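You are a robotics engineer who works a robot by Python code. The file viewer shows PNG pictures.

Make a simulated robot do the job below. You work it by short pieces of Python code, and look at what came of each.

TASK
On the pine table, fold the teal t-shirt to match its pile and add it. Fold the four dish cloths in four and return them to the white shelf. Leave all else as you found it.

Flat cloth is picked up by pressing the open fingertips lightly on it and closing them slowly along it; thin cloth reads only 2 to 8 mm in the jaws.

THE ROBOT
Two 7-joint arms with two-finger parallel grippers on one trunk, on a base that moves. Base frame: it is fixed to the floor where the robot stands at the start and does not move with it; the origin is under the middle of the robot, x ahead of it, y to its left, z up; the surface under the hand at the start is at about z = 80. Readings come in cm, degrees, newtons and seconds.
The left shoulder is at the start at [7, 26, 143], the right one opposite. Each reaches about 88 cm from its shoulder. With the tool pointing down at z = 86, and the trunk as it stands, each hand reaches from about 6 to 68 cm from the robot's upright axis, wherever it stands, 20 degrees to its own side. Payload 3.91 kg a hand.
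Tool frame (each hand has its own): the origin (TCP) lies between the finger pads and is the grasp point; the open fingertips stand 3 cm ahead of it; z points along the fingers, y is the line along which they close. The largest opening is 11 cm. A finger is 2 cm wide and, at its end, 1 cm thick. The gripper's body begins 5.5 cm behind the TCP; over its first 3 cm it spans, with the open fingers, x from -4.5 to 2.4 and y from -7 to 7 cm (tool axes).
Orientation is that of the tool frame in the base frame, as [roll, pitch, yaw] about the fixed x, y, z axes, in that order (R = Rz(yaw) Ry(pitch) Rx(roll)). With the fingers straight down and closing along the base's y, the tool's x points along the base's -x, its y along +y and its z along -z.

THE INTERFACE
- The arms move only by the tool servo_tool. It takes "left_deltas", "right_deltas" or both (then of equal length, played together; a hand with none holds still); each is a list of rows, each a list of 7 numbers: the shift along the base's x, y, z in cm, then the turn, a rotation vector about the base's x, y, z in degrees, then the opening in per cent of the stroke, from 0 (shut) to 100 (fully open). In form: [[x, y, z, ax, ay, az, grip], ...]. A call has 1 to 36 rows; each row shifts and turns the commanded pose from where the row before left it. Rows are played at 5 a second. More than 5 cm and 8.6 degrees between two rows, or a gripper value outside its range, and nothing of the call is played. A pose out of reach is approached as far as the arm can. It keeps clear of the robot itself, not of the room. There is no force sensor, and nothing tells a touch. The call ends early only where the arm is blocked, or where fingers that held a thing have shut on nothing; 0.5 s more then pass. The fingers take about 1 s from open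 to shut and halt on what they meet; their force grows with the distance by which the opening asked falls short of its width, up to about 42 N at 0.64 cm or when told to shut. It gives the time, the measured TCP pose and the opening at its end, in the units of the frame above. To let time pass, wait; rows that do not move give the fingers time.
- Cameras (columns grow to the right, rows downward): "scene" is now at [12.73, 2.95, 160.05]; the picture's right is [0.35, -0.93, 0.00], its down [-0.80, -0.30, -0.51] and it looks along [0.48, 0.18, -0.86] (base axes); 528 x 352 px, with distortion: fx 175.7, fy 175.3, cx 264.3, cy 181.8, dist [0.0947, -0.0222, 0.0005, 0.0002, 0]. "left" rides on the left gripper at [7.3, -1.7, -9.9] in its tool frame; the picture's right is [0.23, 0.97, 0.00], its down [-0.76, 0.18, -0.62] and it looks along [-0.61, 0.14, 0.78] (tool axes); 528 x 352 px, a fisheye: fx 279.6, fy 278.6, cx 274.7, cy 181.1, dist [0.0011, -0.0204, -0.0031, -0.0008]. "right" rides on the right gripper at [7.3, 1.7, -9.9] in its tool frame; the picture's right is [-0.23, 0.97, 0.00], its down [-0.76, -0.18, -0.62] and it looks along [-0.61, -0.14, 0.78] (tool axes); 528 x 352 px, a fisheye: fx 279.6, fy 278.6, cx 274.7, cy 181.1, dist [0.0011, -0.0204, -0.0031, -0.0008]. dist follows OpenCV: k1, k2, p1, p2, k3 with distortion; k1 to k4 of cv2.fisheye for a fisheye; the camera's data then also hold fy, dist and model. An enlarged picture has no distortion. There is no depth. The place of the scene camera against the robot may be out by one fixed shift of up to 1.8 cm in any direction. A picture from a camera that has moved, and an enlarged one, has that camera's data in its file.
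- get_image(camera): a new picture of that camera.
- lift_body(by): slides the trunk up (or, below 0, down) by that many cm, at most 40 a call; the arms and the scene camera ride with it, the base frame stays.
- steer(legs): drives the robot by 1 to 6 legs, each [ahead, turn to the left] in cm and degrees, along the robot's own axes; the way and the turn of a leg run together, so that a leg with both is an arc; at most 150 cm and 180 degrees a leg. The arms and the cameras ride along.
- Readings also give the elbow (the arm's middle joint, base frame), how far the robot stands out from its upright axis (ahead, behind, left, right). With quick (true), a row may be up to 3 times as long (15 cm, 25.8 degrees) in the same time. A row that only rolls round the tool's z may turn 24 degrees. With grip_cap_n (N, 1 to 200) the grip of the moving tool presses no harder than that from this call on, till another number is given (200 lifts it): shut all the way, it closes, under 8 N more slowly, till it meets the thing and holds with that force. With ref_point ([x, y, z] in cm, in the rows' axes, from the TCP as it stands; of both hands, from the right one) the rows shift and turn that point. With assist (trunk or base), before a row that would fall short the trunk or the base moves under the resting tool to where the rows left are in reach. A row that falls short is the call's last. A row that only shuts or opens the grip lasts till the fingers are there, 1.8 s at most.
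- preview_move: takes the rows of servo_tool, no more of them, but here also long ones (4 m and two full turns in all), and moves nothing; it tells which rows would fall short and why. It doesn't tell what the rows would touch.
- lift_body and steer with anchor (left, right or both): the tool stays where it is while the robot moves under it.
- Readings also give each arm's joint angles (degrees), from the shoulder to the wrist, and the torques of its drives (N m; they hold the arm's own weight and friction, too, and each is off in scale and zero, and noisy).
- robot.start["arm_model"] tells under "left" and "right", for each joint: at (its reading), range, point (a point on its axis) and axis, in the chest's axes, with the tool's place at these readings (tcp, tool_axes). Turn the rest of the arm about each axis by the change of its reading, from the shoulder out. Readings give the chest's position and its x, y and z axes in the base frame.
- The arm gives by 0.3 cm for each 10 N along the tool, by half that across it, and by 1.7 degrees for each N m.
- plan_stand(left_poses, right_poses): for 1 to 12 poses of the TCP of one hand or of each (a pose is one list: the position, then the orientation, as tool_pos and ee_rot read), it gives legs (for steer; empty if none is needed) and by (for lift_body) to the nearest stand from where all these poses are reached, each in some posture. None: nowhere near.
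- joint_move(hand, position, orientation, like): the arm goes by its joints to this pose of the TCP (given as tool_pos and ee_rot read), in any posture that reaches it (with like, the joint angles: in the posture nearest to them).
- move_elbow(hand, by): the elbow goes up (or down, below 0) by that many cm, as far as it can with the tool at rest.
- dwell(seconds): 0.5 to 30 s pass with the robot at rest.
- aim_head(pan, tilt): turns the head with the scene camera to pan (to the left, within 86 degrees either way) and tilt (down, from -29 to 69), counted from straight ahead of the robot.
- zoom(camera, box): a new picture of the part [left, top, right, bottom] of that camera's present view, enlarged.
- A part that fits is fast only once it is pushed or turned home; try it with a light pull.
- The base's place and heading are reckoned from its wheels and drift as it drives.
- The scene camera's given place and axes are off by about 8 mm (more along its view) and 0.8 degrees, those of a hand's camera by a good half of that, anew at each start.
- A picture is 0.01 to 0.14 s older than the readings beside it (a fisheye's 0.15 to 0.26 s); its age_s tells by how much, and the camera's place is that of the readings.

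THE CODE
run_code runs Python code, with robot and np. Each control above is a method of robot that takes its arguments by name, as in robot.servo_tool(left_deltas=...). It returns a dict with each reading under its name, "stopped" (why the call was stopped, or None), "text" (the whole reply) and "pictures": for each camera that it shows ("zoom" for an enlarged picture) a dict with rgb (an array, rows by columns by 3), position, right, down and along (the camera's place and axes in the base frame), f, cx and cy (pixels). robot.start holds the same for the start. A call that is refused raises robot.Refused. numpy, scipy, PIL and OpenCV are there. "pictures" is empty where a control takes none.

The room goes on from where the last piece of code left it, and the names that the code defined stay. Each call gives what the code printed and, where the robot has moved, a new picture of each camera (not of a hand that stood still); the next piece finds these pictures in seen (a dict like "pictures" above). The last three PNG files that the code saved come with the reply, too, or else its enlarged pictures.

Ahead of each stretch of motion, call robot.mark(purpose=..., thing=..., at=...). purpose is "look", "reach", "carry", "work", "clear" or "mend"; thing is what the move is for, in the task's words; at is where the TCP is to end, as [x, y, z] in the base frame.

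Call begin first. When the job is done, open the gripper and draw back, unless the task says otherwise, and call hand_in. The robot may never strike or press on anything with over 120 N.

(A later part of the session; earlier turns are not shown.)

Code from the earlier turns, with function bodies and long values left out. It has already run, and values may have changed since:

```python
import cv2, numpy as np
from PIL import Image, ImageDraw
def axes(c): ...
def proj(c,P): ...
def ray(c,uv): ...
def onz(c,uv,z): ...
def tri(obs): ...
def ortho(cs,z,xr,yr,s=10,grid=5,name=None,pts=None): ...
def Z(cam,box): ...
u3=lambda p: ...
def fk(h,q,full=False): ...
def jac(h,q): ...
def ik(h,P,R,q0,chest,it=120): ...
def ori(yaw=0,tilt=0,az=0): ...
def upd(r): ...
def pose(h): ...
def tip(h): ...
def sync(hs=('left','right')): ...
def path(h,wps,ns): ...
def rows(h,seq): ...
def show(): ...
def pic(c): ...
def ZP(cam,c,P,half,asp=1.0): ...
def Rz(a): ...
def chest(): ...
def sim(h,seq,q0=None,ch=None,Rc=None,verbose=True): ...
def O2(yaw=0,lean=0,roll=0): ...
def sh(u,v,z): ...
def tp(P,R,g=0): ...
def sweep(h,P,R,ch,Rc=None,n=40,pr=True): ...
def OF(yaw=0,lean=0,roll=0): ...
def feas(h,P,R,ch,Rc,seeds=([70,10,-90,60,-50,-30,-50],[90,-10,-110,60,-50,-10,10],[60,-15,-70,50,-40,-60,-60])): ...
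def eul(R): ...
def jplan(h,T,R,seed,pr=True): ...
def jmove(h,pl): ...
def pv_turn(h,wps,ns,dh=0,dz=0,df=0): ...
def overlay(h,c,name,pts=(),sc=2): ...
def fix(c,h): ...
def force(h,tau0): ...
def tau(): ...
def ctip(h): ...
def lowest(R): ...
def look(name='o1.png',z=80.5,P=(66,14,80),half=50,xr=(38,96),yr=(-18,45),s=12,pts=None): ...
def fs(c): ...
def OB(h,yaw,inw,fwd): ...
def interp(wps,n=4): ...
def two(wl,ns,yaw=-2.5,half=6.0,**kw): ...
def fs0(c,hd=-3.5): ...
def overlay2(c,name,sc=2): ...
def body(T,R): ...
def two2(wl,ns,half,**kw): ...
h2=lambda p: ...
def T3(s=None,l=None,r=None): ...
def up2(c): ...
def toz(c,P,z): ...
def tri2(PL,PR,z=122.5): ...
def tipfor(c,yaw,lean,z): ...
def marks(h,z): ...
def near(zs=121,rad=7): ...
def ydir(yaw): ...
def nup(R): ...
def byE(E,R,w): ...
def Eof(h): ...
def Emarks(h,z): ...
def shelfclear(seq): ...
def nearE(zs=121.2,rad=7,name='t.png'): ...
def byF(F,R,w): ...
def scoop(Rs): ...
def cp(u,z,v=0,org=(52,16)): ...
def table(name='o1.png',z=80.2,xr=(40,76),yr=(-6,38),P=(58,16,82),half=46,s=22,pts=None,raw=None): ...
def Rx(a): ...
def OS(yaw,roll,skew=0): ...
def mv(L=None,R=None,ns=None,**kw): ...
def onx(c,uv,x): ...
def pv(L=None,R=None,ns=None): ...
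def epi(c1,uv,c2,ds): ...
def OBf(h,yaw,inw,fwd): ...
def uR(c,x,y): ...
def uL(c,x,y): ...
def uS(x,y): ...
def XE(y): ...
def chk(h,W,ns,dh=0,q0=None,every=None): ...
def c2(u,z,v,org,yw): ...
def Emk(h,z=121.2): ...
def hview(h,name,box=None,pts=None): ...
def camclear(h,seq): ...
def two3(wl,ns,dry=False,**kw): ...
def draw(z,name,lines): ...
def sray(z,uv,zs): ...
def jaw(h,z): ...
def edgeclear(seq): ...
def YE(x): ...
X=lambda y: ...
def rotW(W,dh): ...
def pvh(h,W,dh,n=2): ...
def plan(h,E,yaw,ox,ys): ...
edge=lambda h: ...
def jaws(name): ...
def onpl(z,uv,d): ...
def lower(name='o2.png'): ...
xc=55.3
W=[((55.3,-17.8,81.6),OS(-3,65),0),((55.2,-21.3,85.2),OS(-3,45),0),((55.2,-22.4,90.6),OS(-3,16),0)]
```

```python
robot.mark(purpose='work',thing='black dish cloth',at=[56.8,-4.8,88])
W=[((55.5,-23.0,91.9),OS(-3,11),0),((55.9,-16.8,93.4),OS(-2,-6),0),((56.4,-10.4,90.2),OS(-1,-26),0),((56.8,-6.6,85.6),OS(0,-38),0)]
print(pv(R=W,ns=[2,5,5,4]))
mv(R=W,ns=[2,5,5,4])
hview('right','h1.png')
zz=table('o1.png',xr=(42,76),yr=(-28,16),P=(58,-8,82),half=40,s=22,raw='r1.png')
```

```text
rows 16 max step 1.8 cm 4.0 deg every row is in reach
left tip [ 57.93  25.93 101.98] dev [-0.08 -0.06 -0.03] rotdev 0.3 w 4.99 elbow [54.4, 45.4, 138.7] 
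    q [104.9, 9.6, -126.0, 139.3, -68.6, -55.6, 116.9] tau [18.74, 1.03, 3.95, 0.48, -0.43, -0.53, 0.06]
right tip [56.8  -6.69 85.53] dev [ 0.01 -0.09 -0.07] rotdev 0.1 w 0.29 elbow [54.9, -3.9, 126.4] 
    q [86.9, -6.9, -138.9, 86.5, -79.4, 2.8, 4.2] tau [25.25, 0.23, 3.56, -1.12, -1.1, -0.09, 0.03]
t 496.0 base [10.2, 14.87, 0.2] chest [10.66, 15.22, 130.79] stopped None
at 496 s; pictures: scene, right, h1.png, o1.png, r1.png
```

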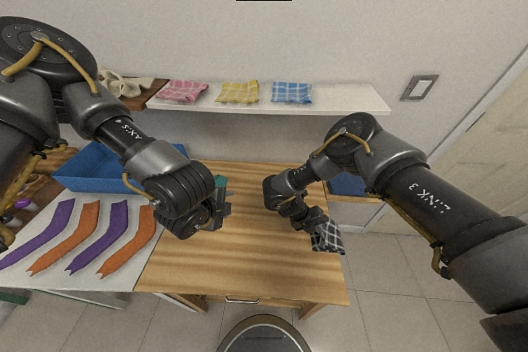

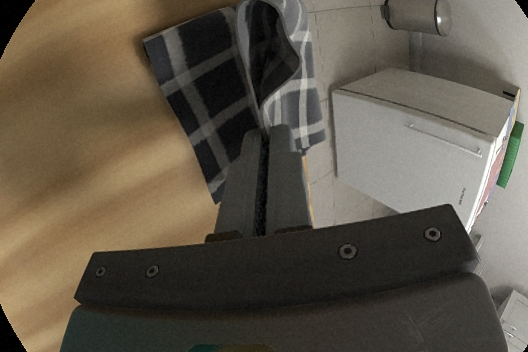

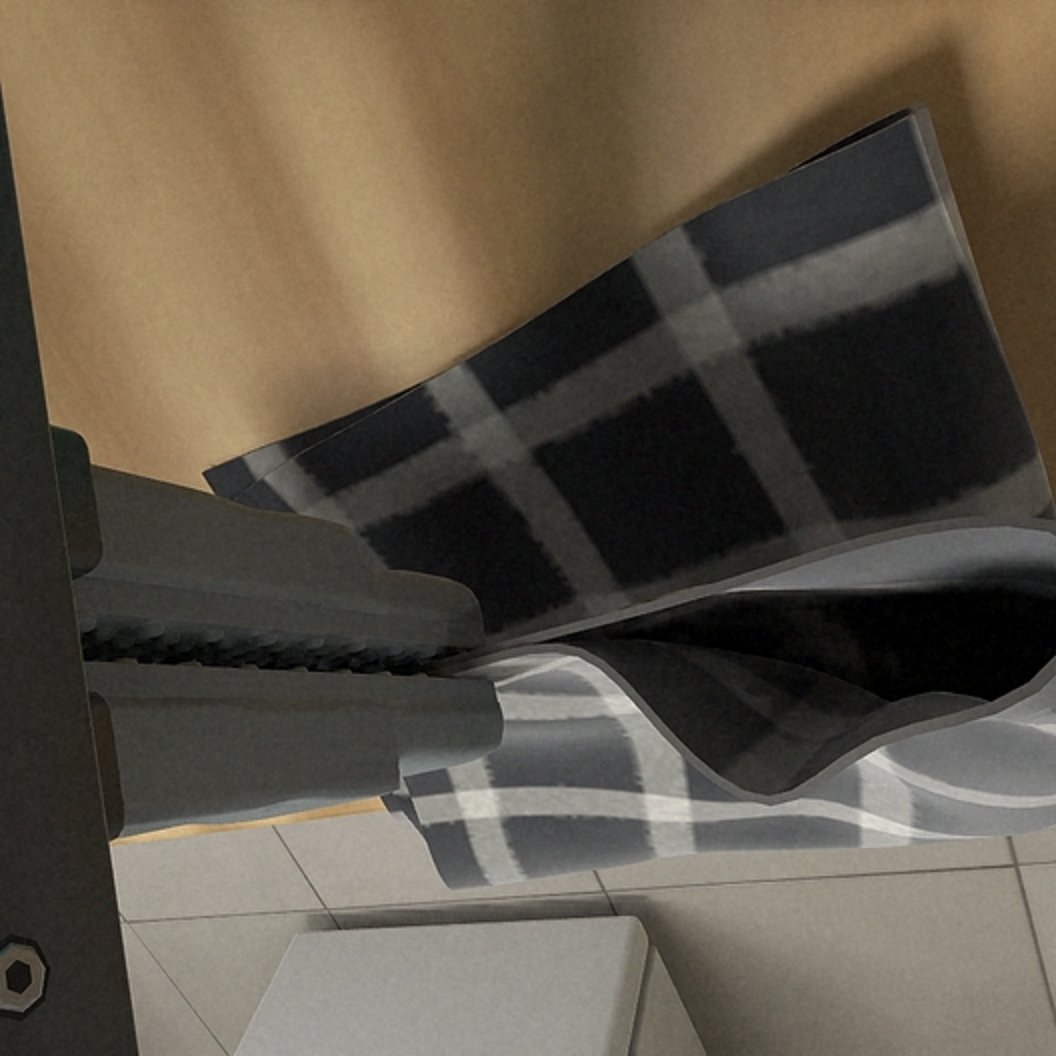

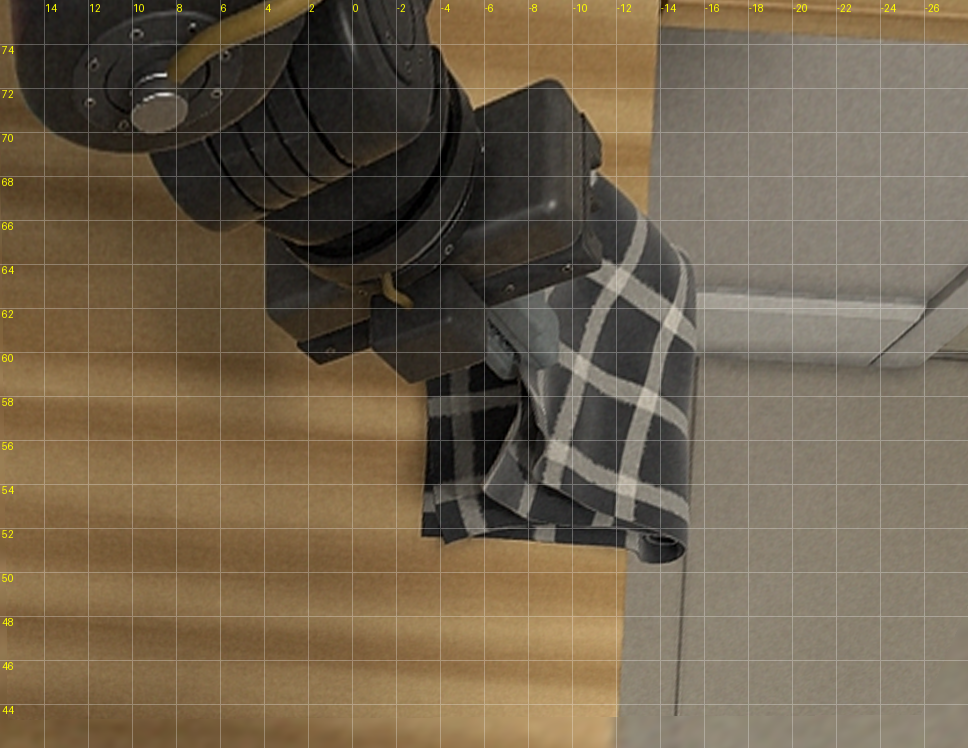

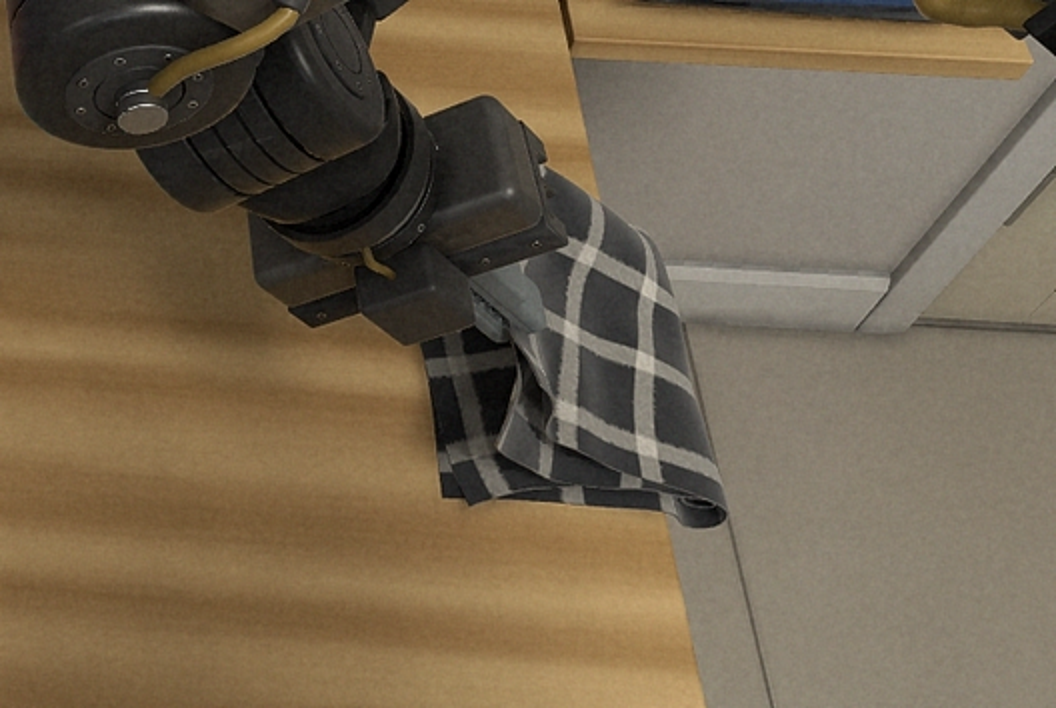

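```python
c=pic('scene'); z1=ZP('scene',c,(53,-8,83),14,1.5); Image.fromarray(up2(z1)).save('r1.png')
cl=pic('left'); print(tip('left'))
print(proj(cl,np.array([[55,-8,83]])))
show()
```

```text
[ 57.93  25.93 101.98]
[[172.7  221.63]]
left tip [ 57.93  25.93 101.98] dev [-0.08 -0.06 -0.03] rotdev 0.3 w 4.99 elbow [54.4, 45.4, 138.7] 
    q [104.9, 9.6, -126.0, 139.3, -68.6, -55.6, 116.9] tau [18.74, 1.03, 3.95, 0.48, -0.43, -0.53, 0.06]
right tip [56.8  -6.69 85.53] dev [ 0.01 -0.09 -0.07] rotdev 0.1 w 0.29 elbow [54.9, -3.9, 126.4] 
    q [86.9, -6.9, -138.9, 86.5, -79.4, 2.8, 4.2] tau [25.25, 0.23, 3.56, -1.12, -1.1, -0.09, 0.03]
t 496.0 base [10.2, 14.87, 0.2] chest [10.66, 15.22, 130.79] stopped None
at 496 s; pictures: r1.png
```

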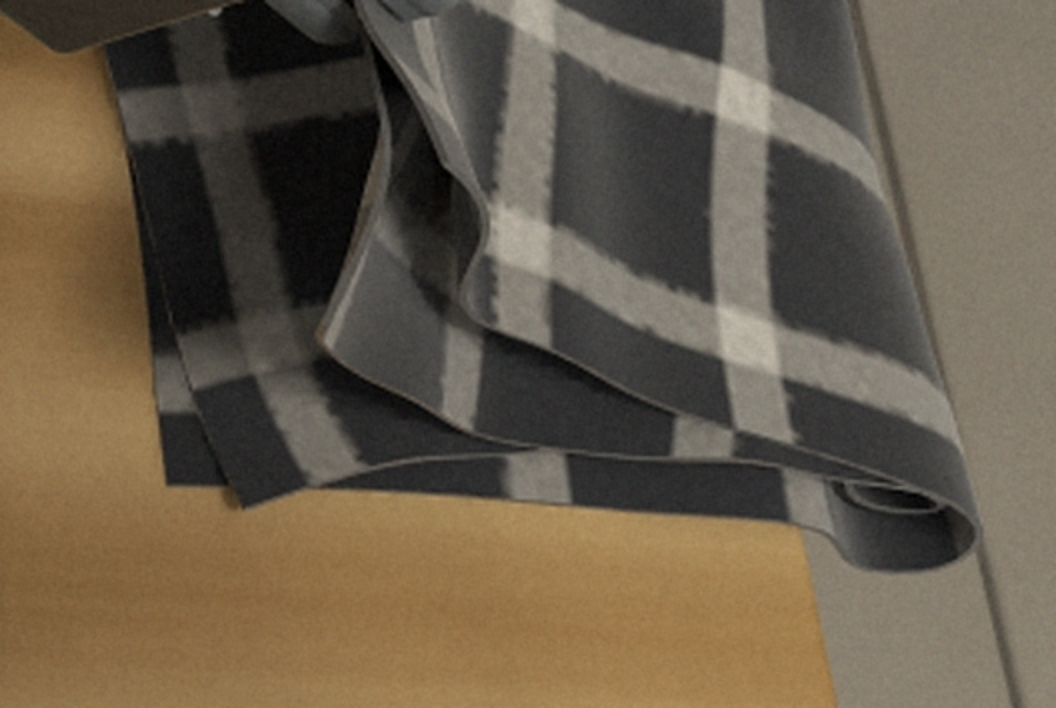

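```python
zl=fix(Z('left',[120,170,225,275]),'left'); Image.fromarray(np.rot90(up2(zl),1).copy()).save('h1.png')
zr=fix(Z('right',[200,0,400,170]),'right'); Image.fromarray(np.rot90(up2(zr),-1).copy()).save('h2.png')
print(zl['position'],zr['position'])
```

```text
[ 49.98  36.12 109.57] [64.22 -0.32 96.77]
at 496 s; pictures: h1.png, h2.png
```

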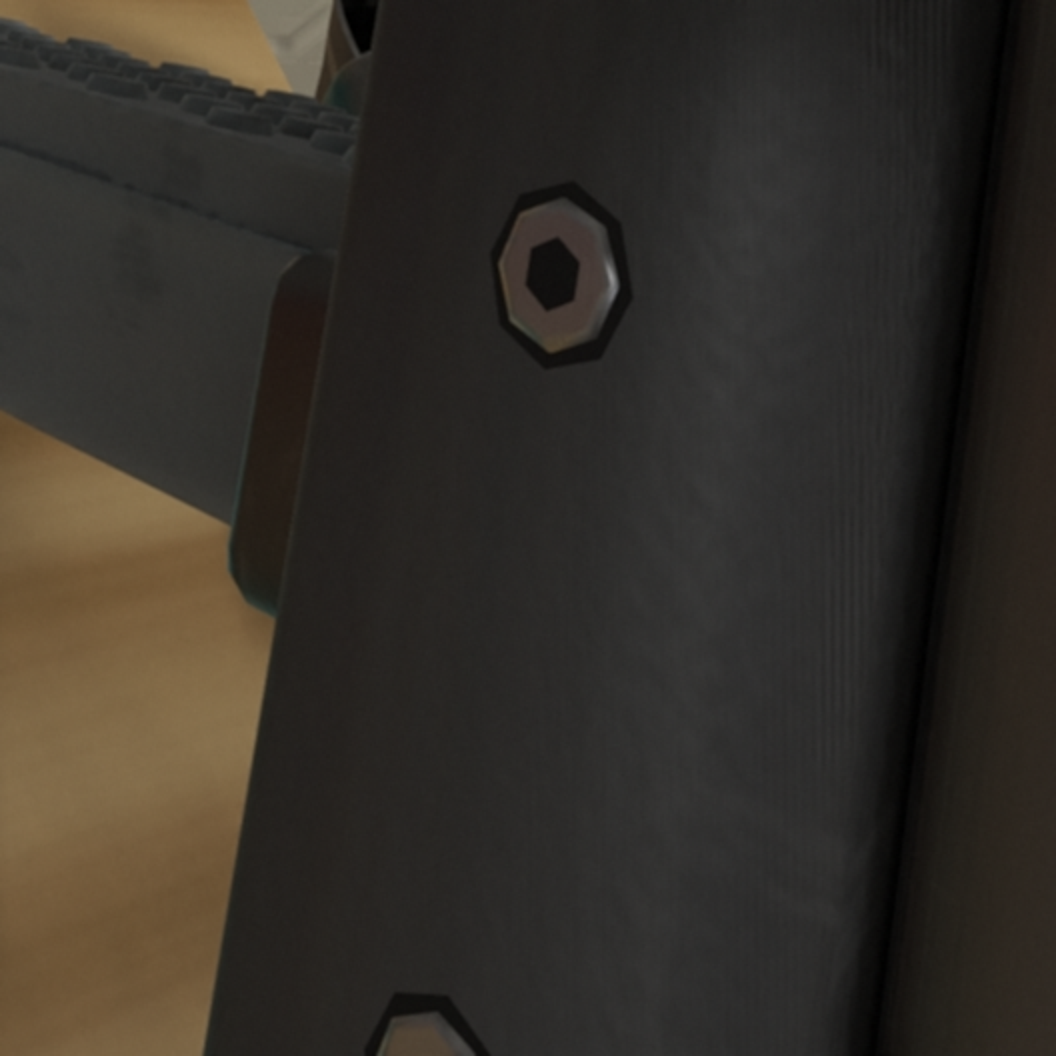

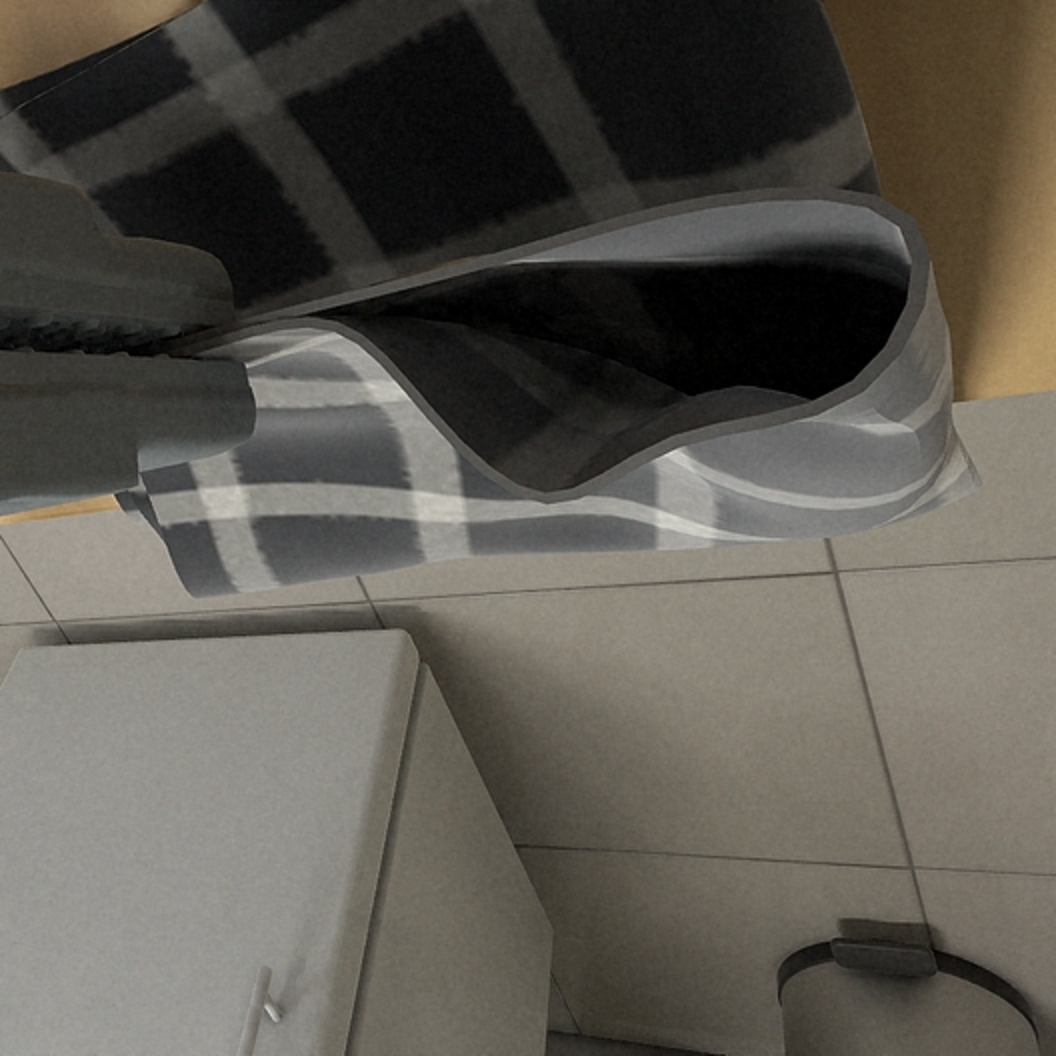

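```python
T=np.array([56.6,-4.7,82.3])
W=[((56.7,-5.3,84.0),OS(0,-42),0),(T,OS(0,-45),0)]
print(pv(R=W,ns=[2,2]), edgeclear(path('right',W,[2,2])))
mv(R=W,ns=[2,2])
hview('right','h1.png')
c=pic('scene'); z1=ZP('scene',c,(55,-8,82),22,1.5); Image.fromarray(up2(z1)).save('r1.png')
```

```text
rows 4 max step 1.2 cm 2.0 deg every row is in reach [4.2 3.3 2.5 1.6]
left tip [ 57.94  25.98 101.98] dev [-0.07 -0.01 -0.03] rotdev 0.3 w 4.99 elbow [54.4, 45.4, 138.7] 
    q [104.9, 9.6, -126.0, 139.3, -68.7, -55.6, 116.9] tau [18.08, 1.06, 3.99, -0.36, -0.36, -0.67, 0.06]
right tip [56.65 -4.86 82.25] dev [ 0.04 -0.16 -0.05] rotdev 0.2 w 0.29 elbow [52.4, 1.6, 121.3] 
    q [78.7, -15.9, -144.6, 70.8, -83.1, 6.1, 0.3] tau [23.33, -2.17, 2.93, -1.48, -1.37, -0.02, 0.01]
t 497.7 base [10.2, 14.87, 0.2] chest [10.67, 15.28, 130.8] stopped None
at 498 s; pictures: scene, right, h1.png, r1.png
```

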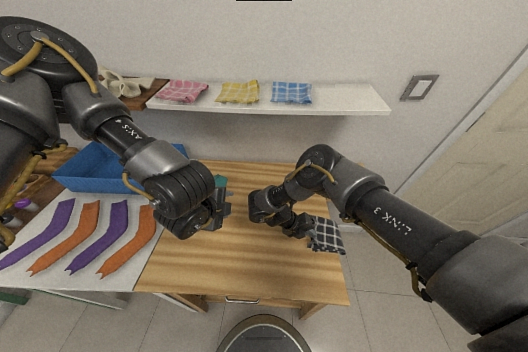

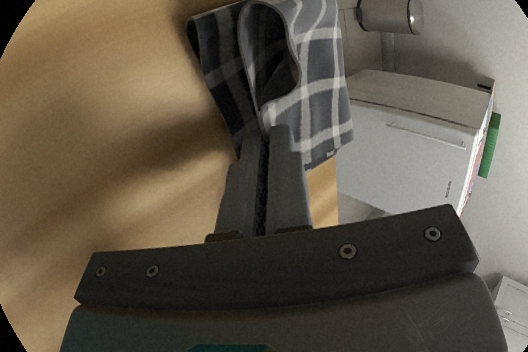

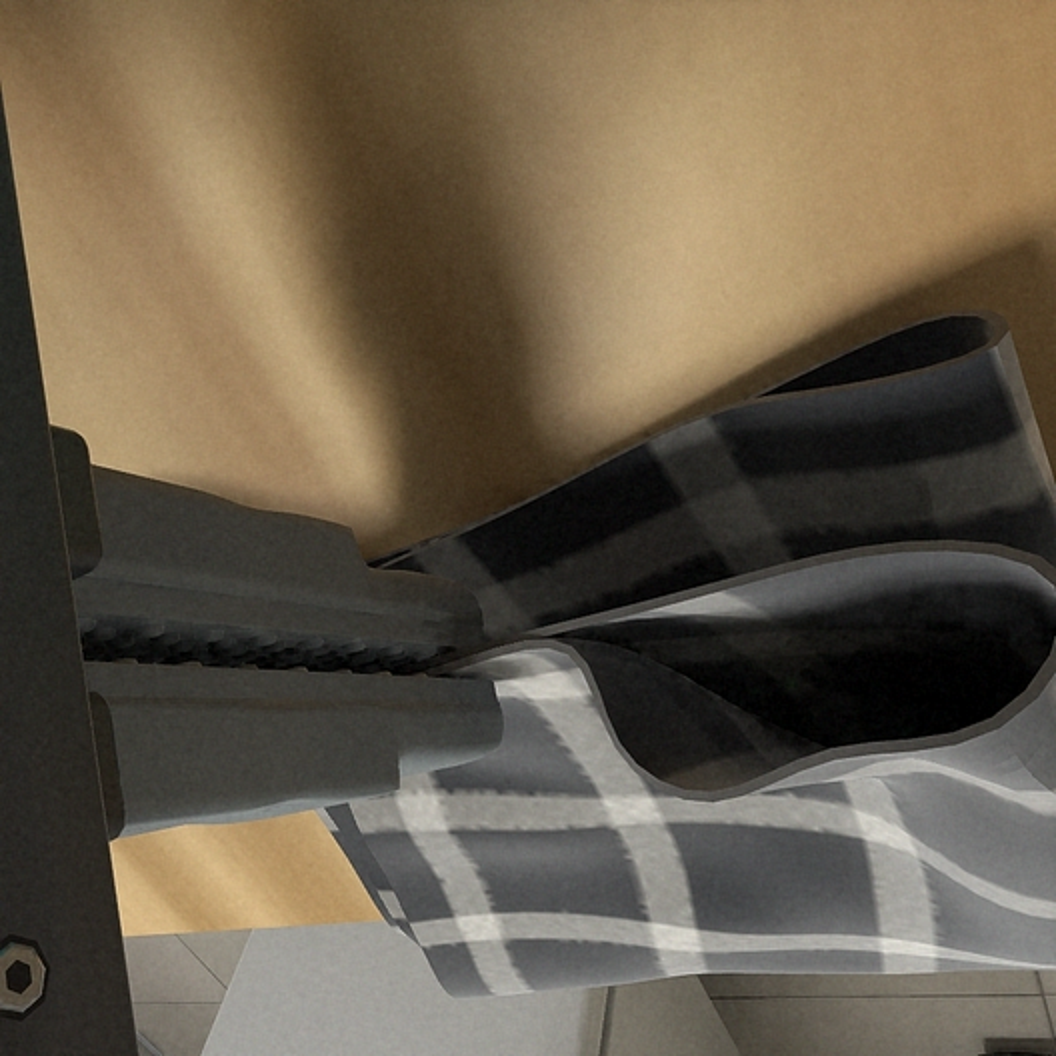

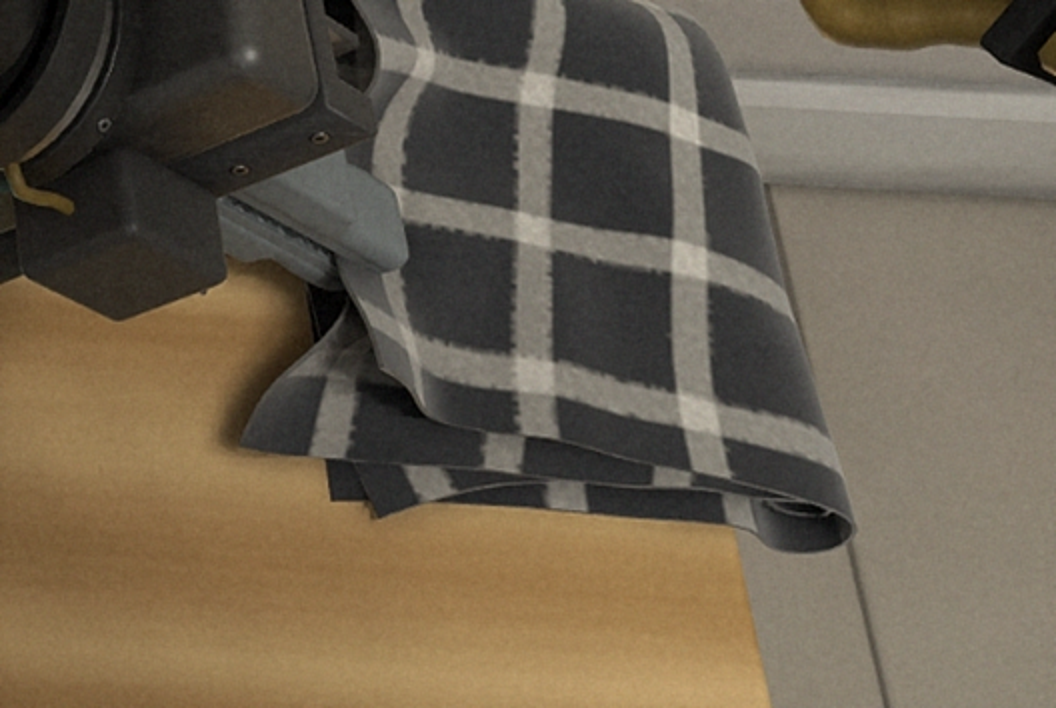

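```python
robot.mark(purpose='clear',thing='black dish cloth',at=[56.5,-5,92])
W=[(T+[0,-0.2,0.1],OS(0,-45),1.4),(T+[0.2,3,1.3],OS(0,-44),1.6),(T+[0.3,3.9,4],OS(0,-40),2),((55.5,-7.5,91),OS(-2,-14),3.5)]
print(pv(R=W,ns=[3,3,2,4]), edgeclear(path('right',W,[3,3,2,4])))
mv(R=W,ns=[3,3,2,4])
hview('right','h1.png')
zz=table('o1.png',xr=(42,76),yr=(-28,16),P=(58,-8,82),half=30,s=22,raw='r1.png')
```

```text
rows 12 max step 3.4 cm 6.5 deg every row is in reach [ 1.4  1.3  1.2  1.4  1.8  2.3  3.5  5.   6.3  7.7  9.  10.3]
left tip [ 57.95  26.   101.96] dev [-0.06  0.02 -0.05] rotdev 0.4 w 4.99 elbow [54.3, 45.3, 138.8] 
    q [105.4, 9.6, -125.8, 139.6, -68.7, -55.1, 117.2] tau [18.53, 1.11, 3.96, 0.46, -0.39, -0.56, 0.0]
right tip [55.55 -7.78 90.91] dev [ 0.05 -0.28 -0.09] rotdev 0.1 w 3.47 elbow [54.6, -19.2, 133.9] 
    q [98.4, 16.9, -128.9, 111.5, -67.1, -4.1, 3.7] tau [24.64, -0.14, 5.8, -0.46, -0.51, -0.02, -0.01]
t 501.5 base [10.2, 14.87, 0.2] chest [10.68, 15.32, 130.45] stopped None
at 502 s; pictures: scene, right, h1.png, o1.png, r1.png
```

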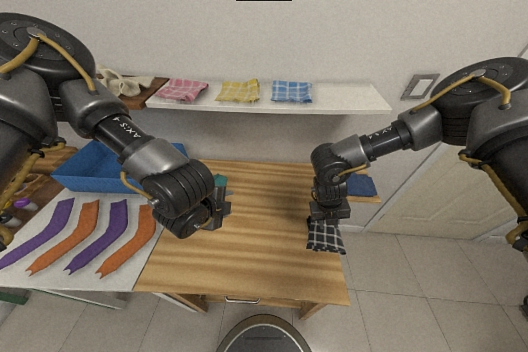

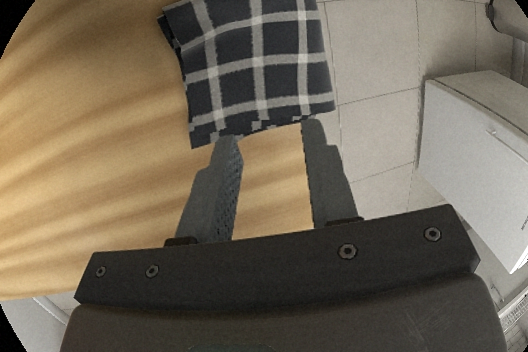

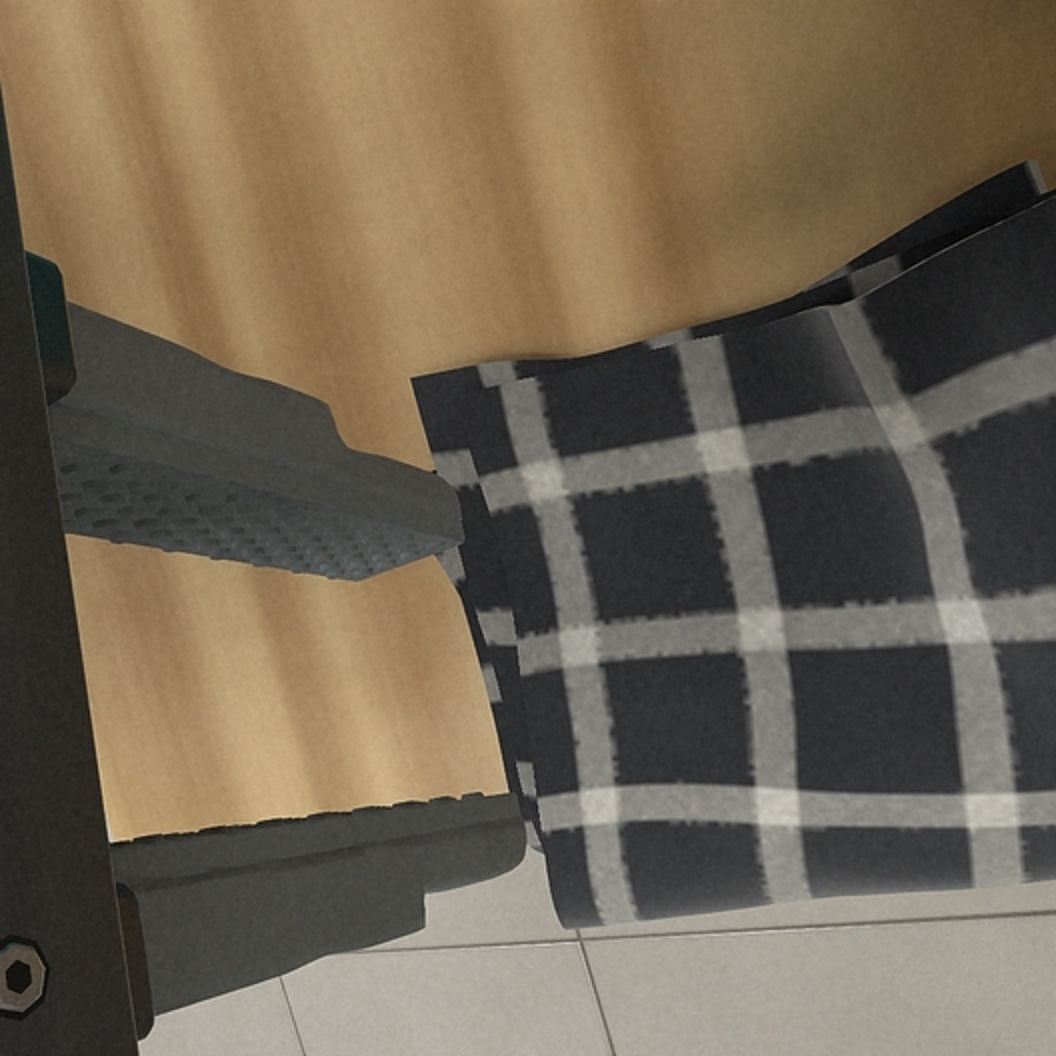

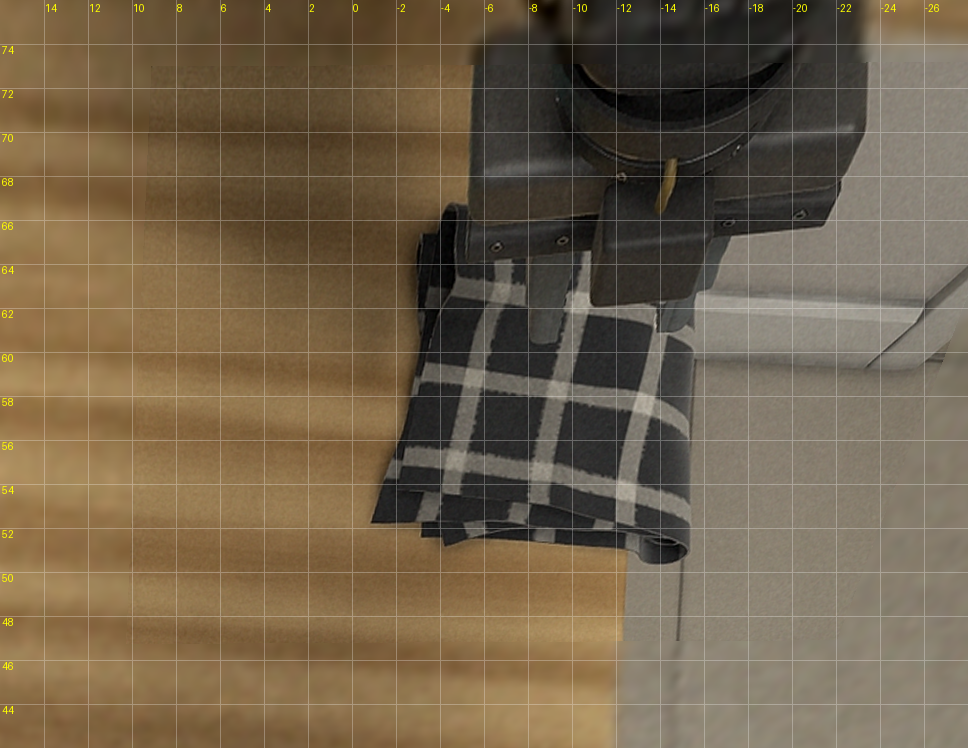

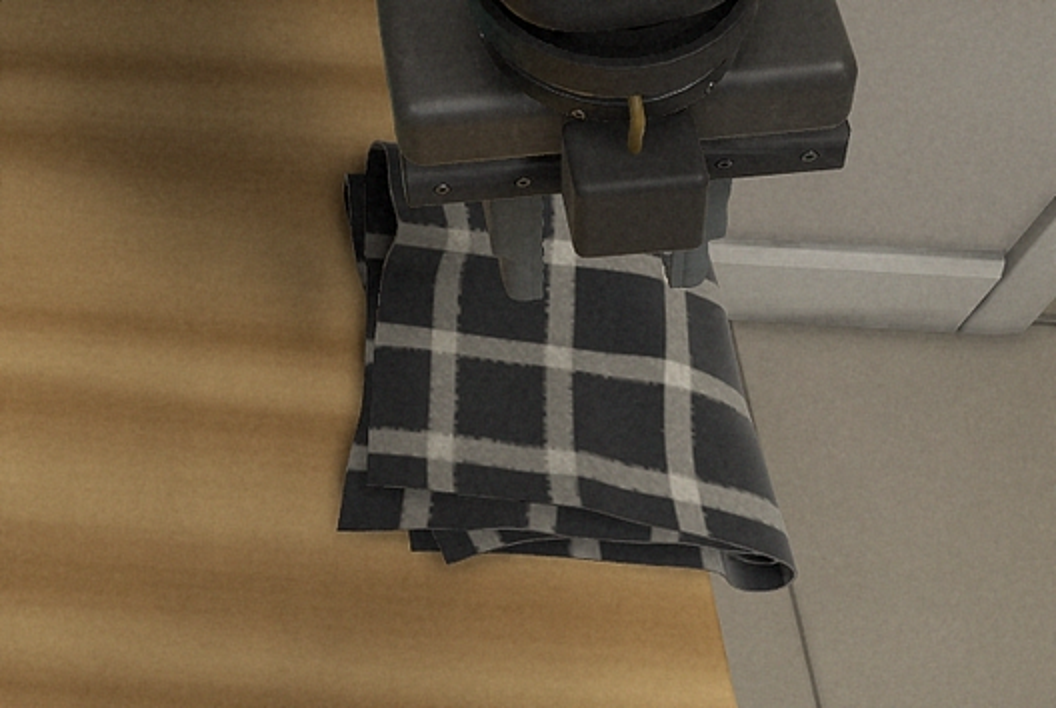

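```python
xc=57.0
robot.mark(purpose='reach',thing='black dish cloth',at=[xc,-21,80.5])
W=[((55.8,-17.5,90),OS(-3,18),5),((56.4,-20,84.5),OS(-5,55),6),((xc,-18,80.2),OS(-5,85),6)]
print(pv(R=W,ns=[4,5,4]), edgeclear(path('right',W,[4,5,4])))
mv(R=W,ns=[4,5,4])
hview('right','h1.png')
zz=table('o1.png',xr=(42,76),yr=(-28,16),P=(58,-8,82),half=30,s=22,raw='r1.png')
```

```text
rows 13 max step 3.7 cm 8.0 deg every row is in reach [10.6 10.8 10.8 10.9 10.8 10.3  9.7  9.   8.5  7.9  7.1  6.1  4.8]
left tip [ 57.93  25.95 101.98] dev [-0.08 -0.04 -0.03] rotdev 0.3 w 4.99 elbow [54.4, 45.4, 138.7] 
    q [105.2, 9.6, -125.8, 139.5, -68.8, -55.3, 117.1] tau [18.86, 0.96, 3.91, -0.01, -0.41, -0.55, 0.06]
right tip [ 57.07 -18.15  80.17] dev [ 0.06 -0.15 -0.03] rotdev 0.2 w 6.08 elbow [36.4, -32.8, 106.0] 
    q [36.8, 40.4, -88.3, 32.6, 1.6, 90.5, -50.5] tau [18.08, 12.47, 3.17, -1.29, 0.66, 0.4, -0.01]
t 505.2 base [10.2, 14.87, 0.2] chest [10.66, 15.24, 130.59] stopped None
at 505 s; pictures: scene, right, h1.png, o1.png, r1.png
```

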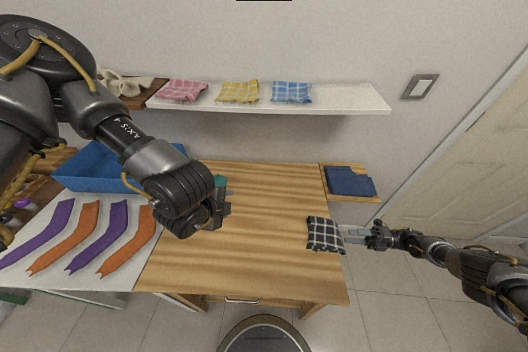

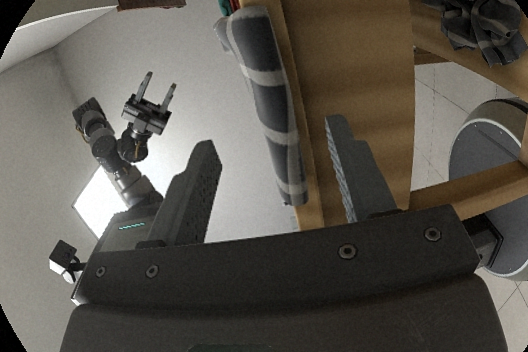

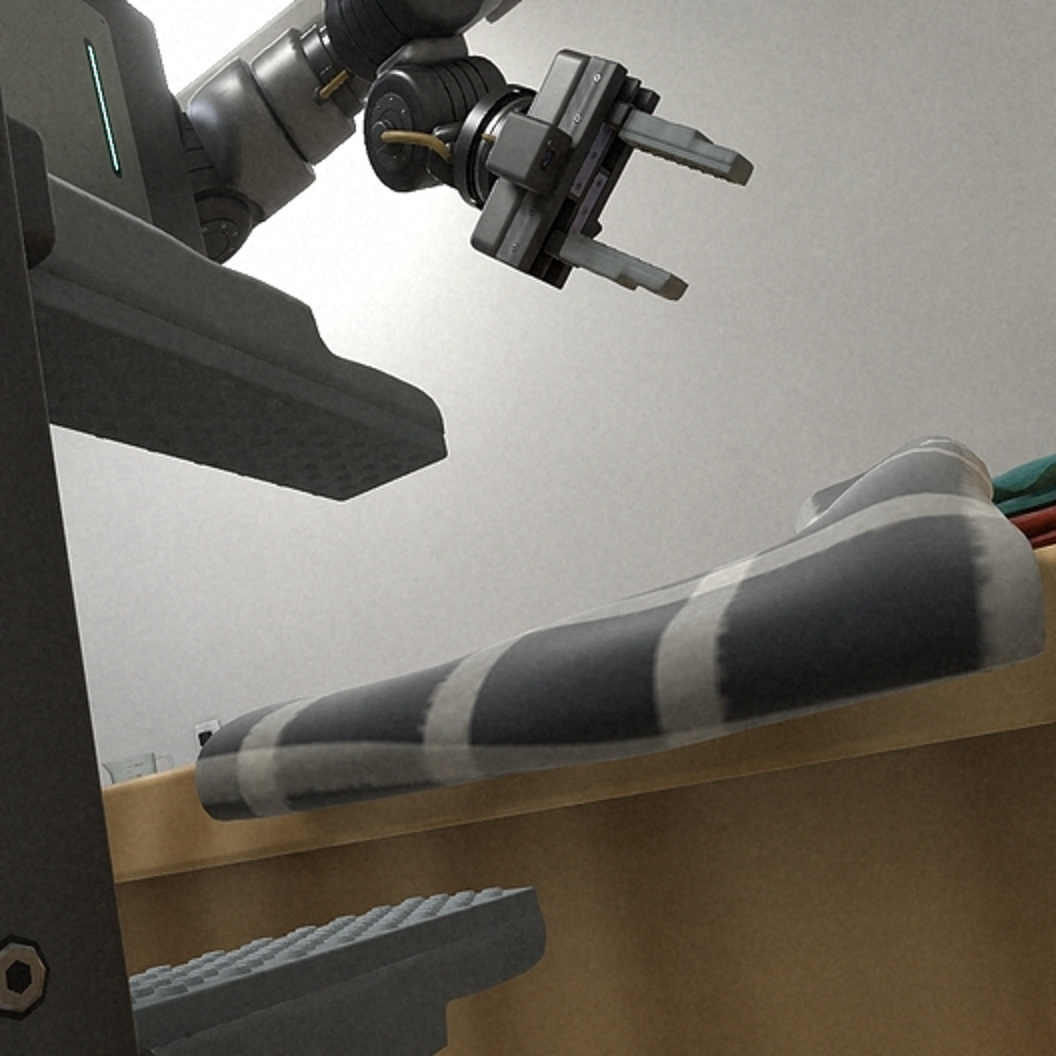

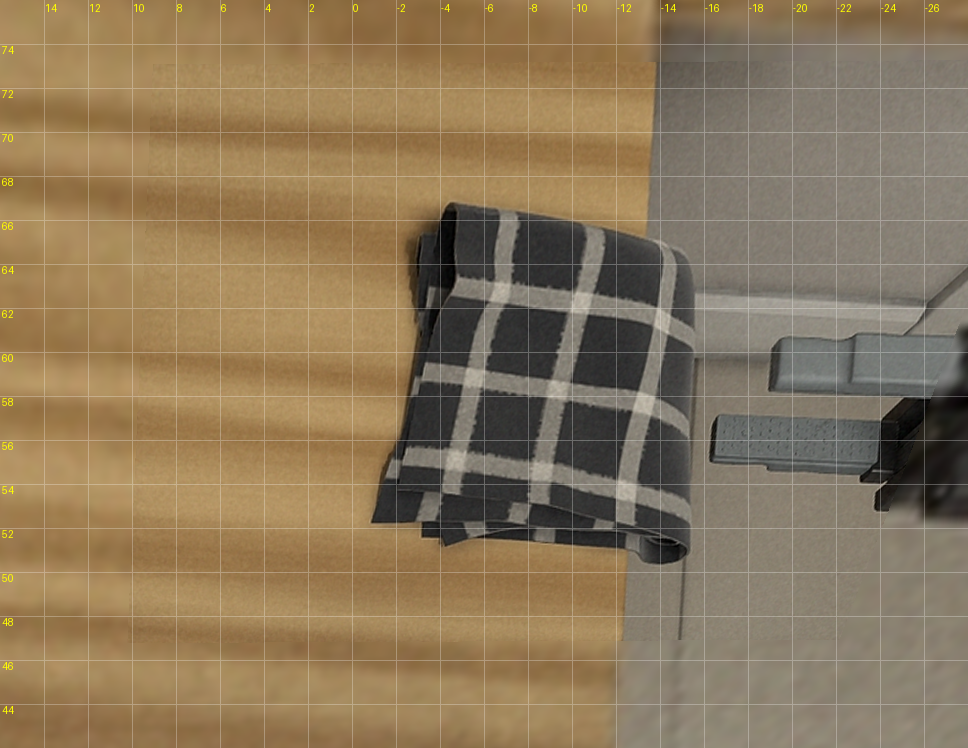

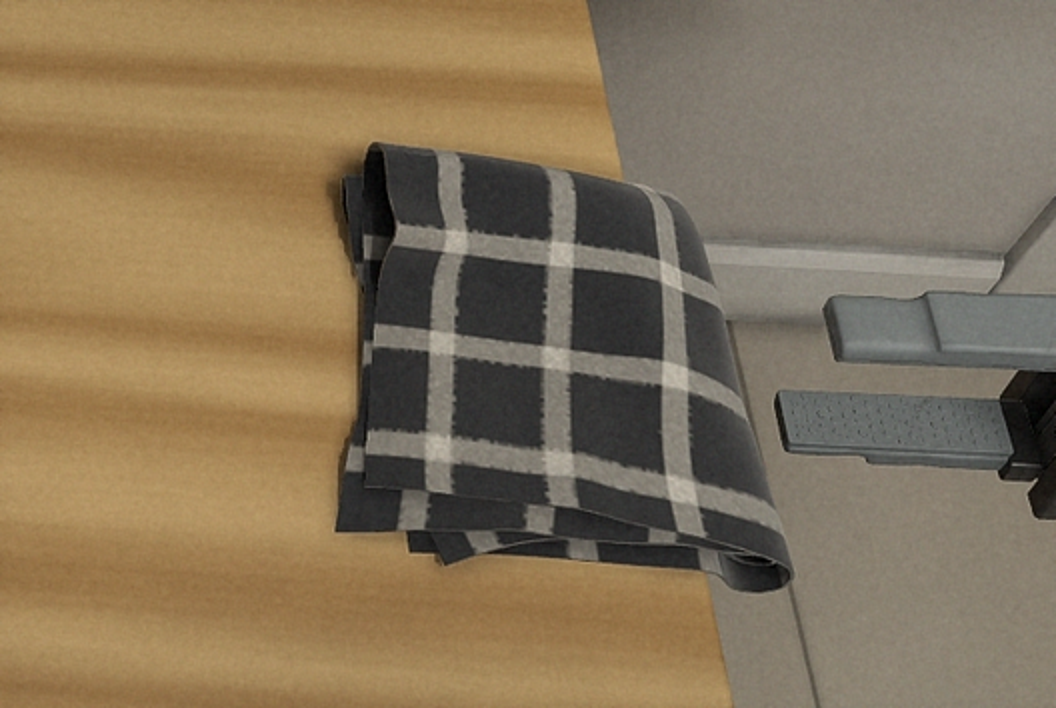

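```python
R_=OS(-4,85); xc=57.2
robot.mark(purpose='reach',thing='black dish cloth',at=[xc,-17,80.6])
W=[byF([xc,-13.75,77.2],R_,5.8),byF([xc,-13.67,78.5],R_,4.4),byF([xc,-14.0,79.8],R_,2.8),byF([xc,-14.0,80.3],R_,0),byF([xc,-14.0,80.3],R_,0)]
print(pv(R=W,ns=[3,2,2,3,2]), edgeclear(path('right',W,[3,2,2,3,2])))
mv(R=W,ns=[3,2,2,3,2])
hview('right','h1.png')
zz=table('o1.png',xr=(42,76),yr=(-28,16),P=(58,-8,82),half=30,s=22,raw='r1.png')
```

```text
rows 12 max step 2.2 cm 0.3 deg every row is in reach [2.6 1.  0.4 0.3 0.2 0.4 0.6 0.6 0.6 0.6 0.6 0.6]
left tip [ 57.93  25.95 101.98] dev [-0.08 -0.04 -0.03] rotdev 0.3 w 4.99 elbow [54.4, 45.4, 138.7] 
    q [105.2, 9.6, -125.8, 139.5, -68.8, -55.3, 117.1] tau [18.54, 0.92, 4.01, 0.15, -0.43, -0.6, 0.11]
right tip [ 57.28 -14.14  80.26] dev [ 0.08 -0.14 -0.04] rotdev 0.1 w 0.37 elbow [36.5, -33.3, 106.5] 
    q [37.6, 41.3, -89.8, 41.8, 2.1, 83.0, -50.0] tau [16.4, 10.28, 4.09, -0.86, 0.72, 0.37, 0.01]
t 507.7 base [10.2, 14.88, 0.2] chest [10.66, 15.24, 130.59] stopped None
at 508 s; pictures: scene, right, h1.png, o1.png, r1.png
```

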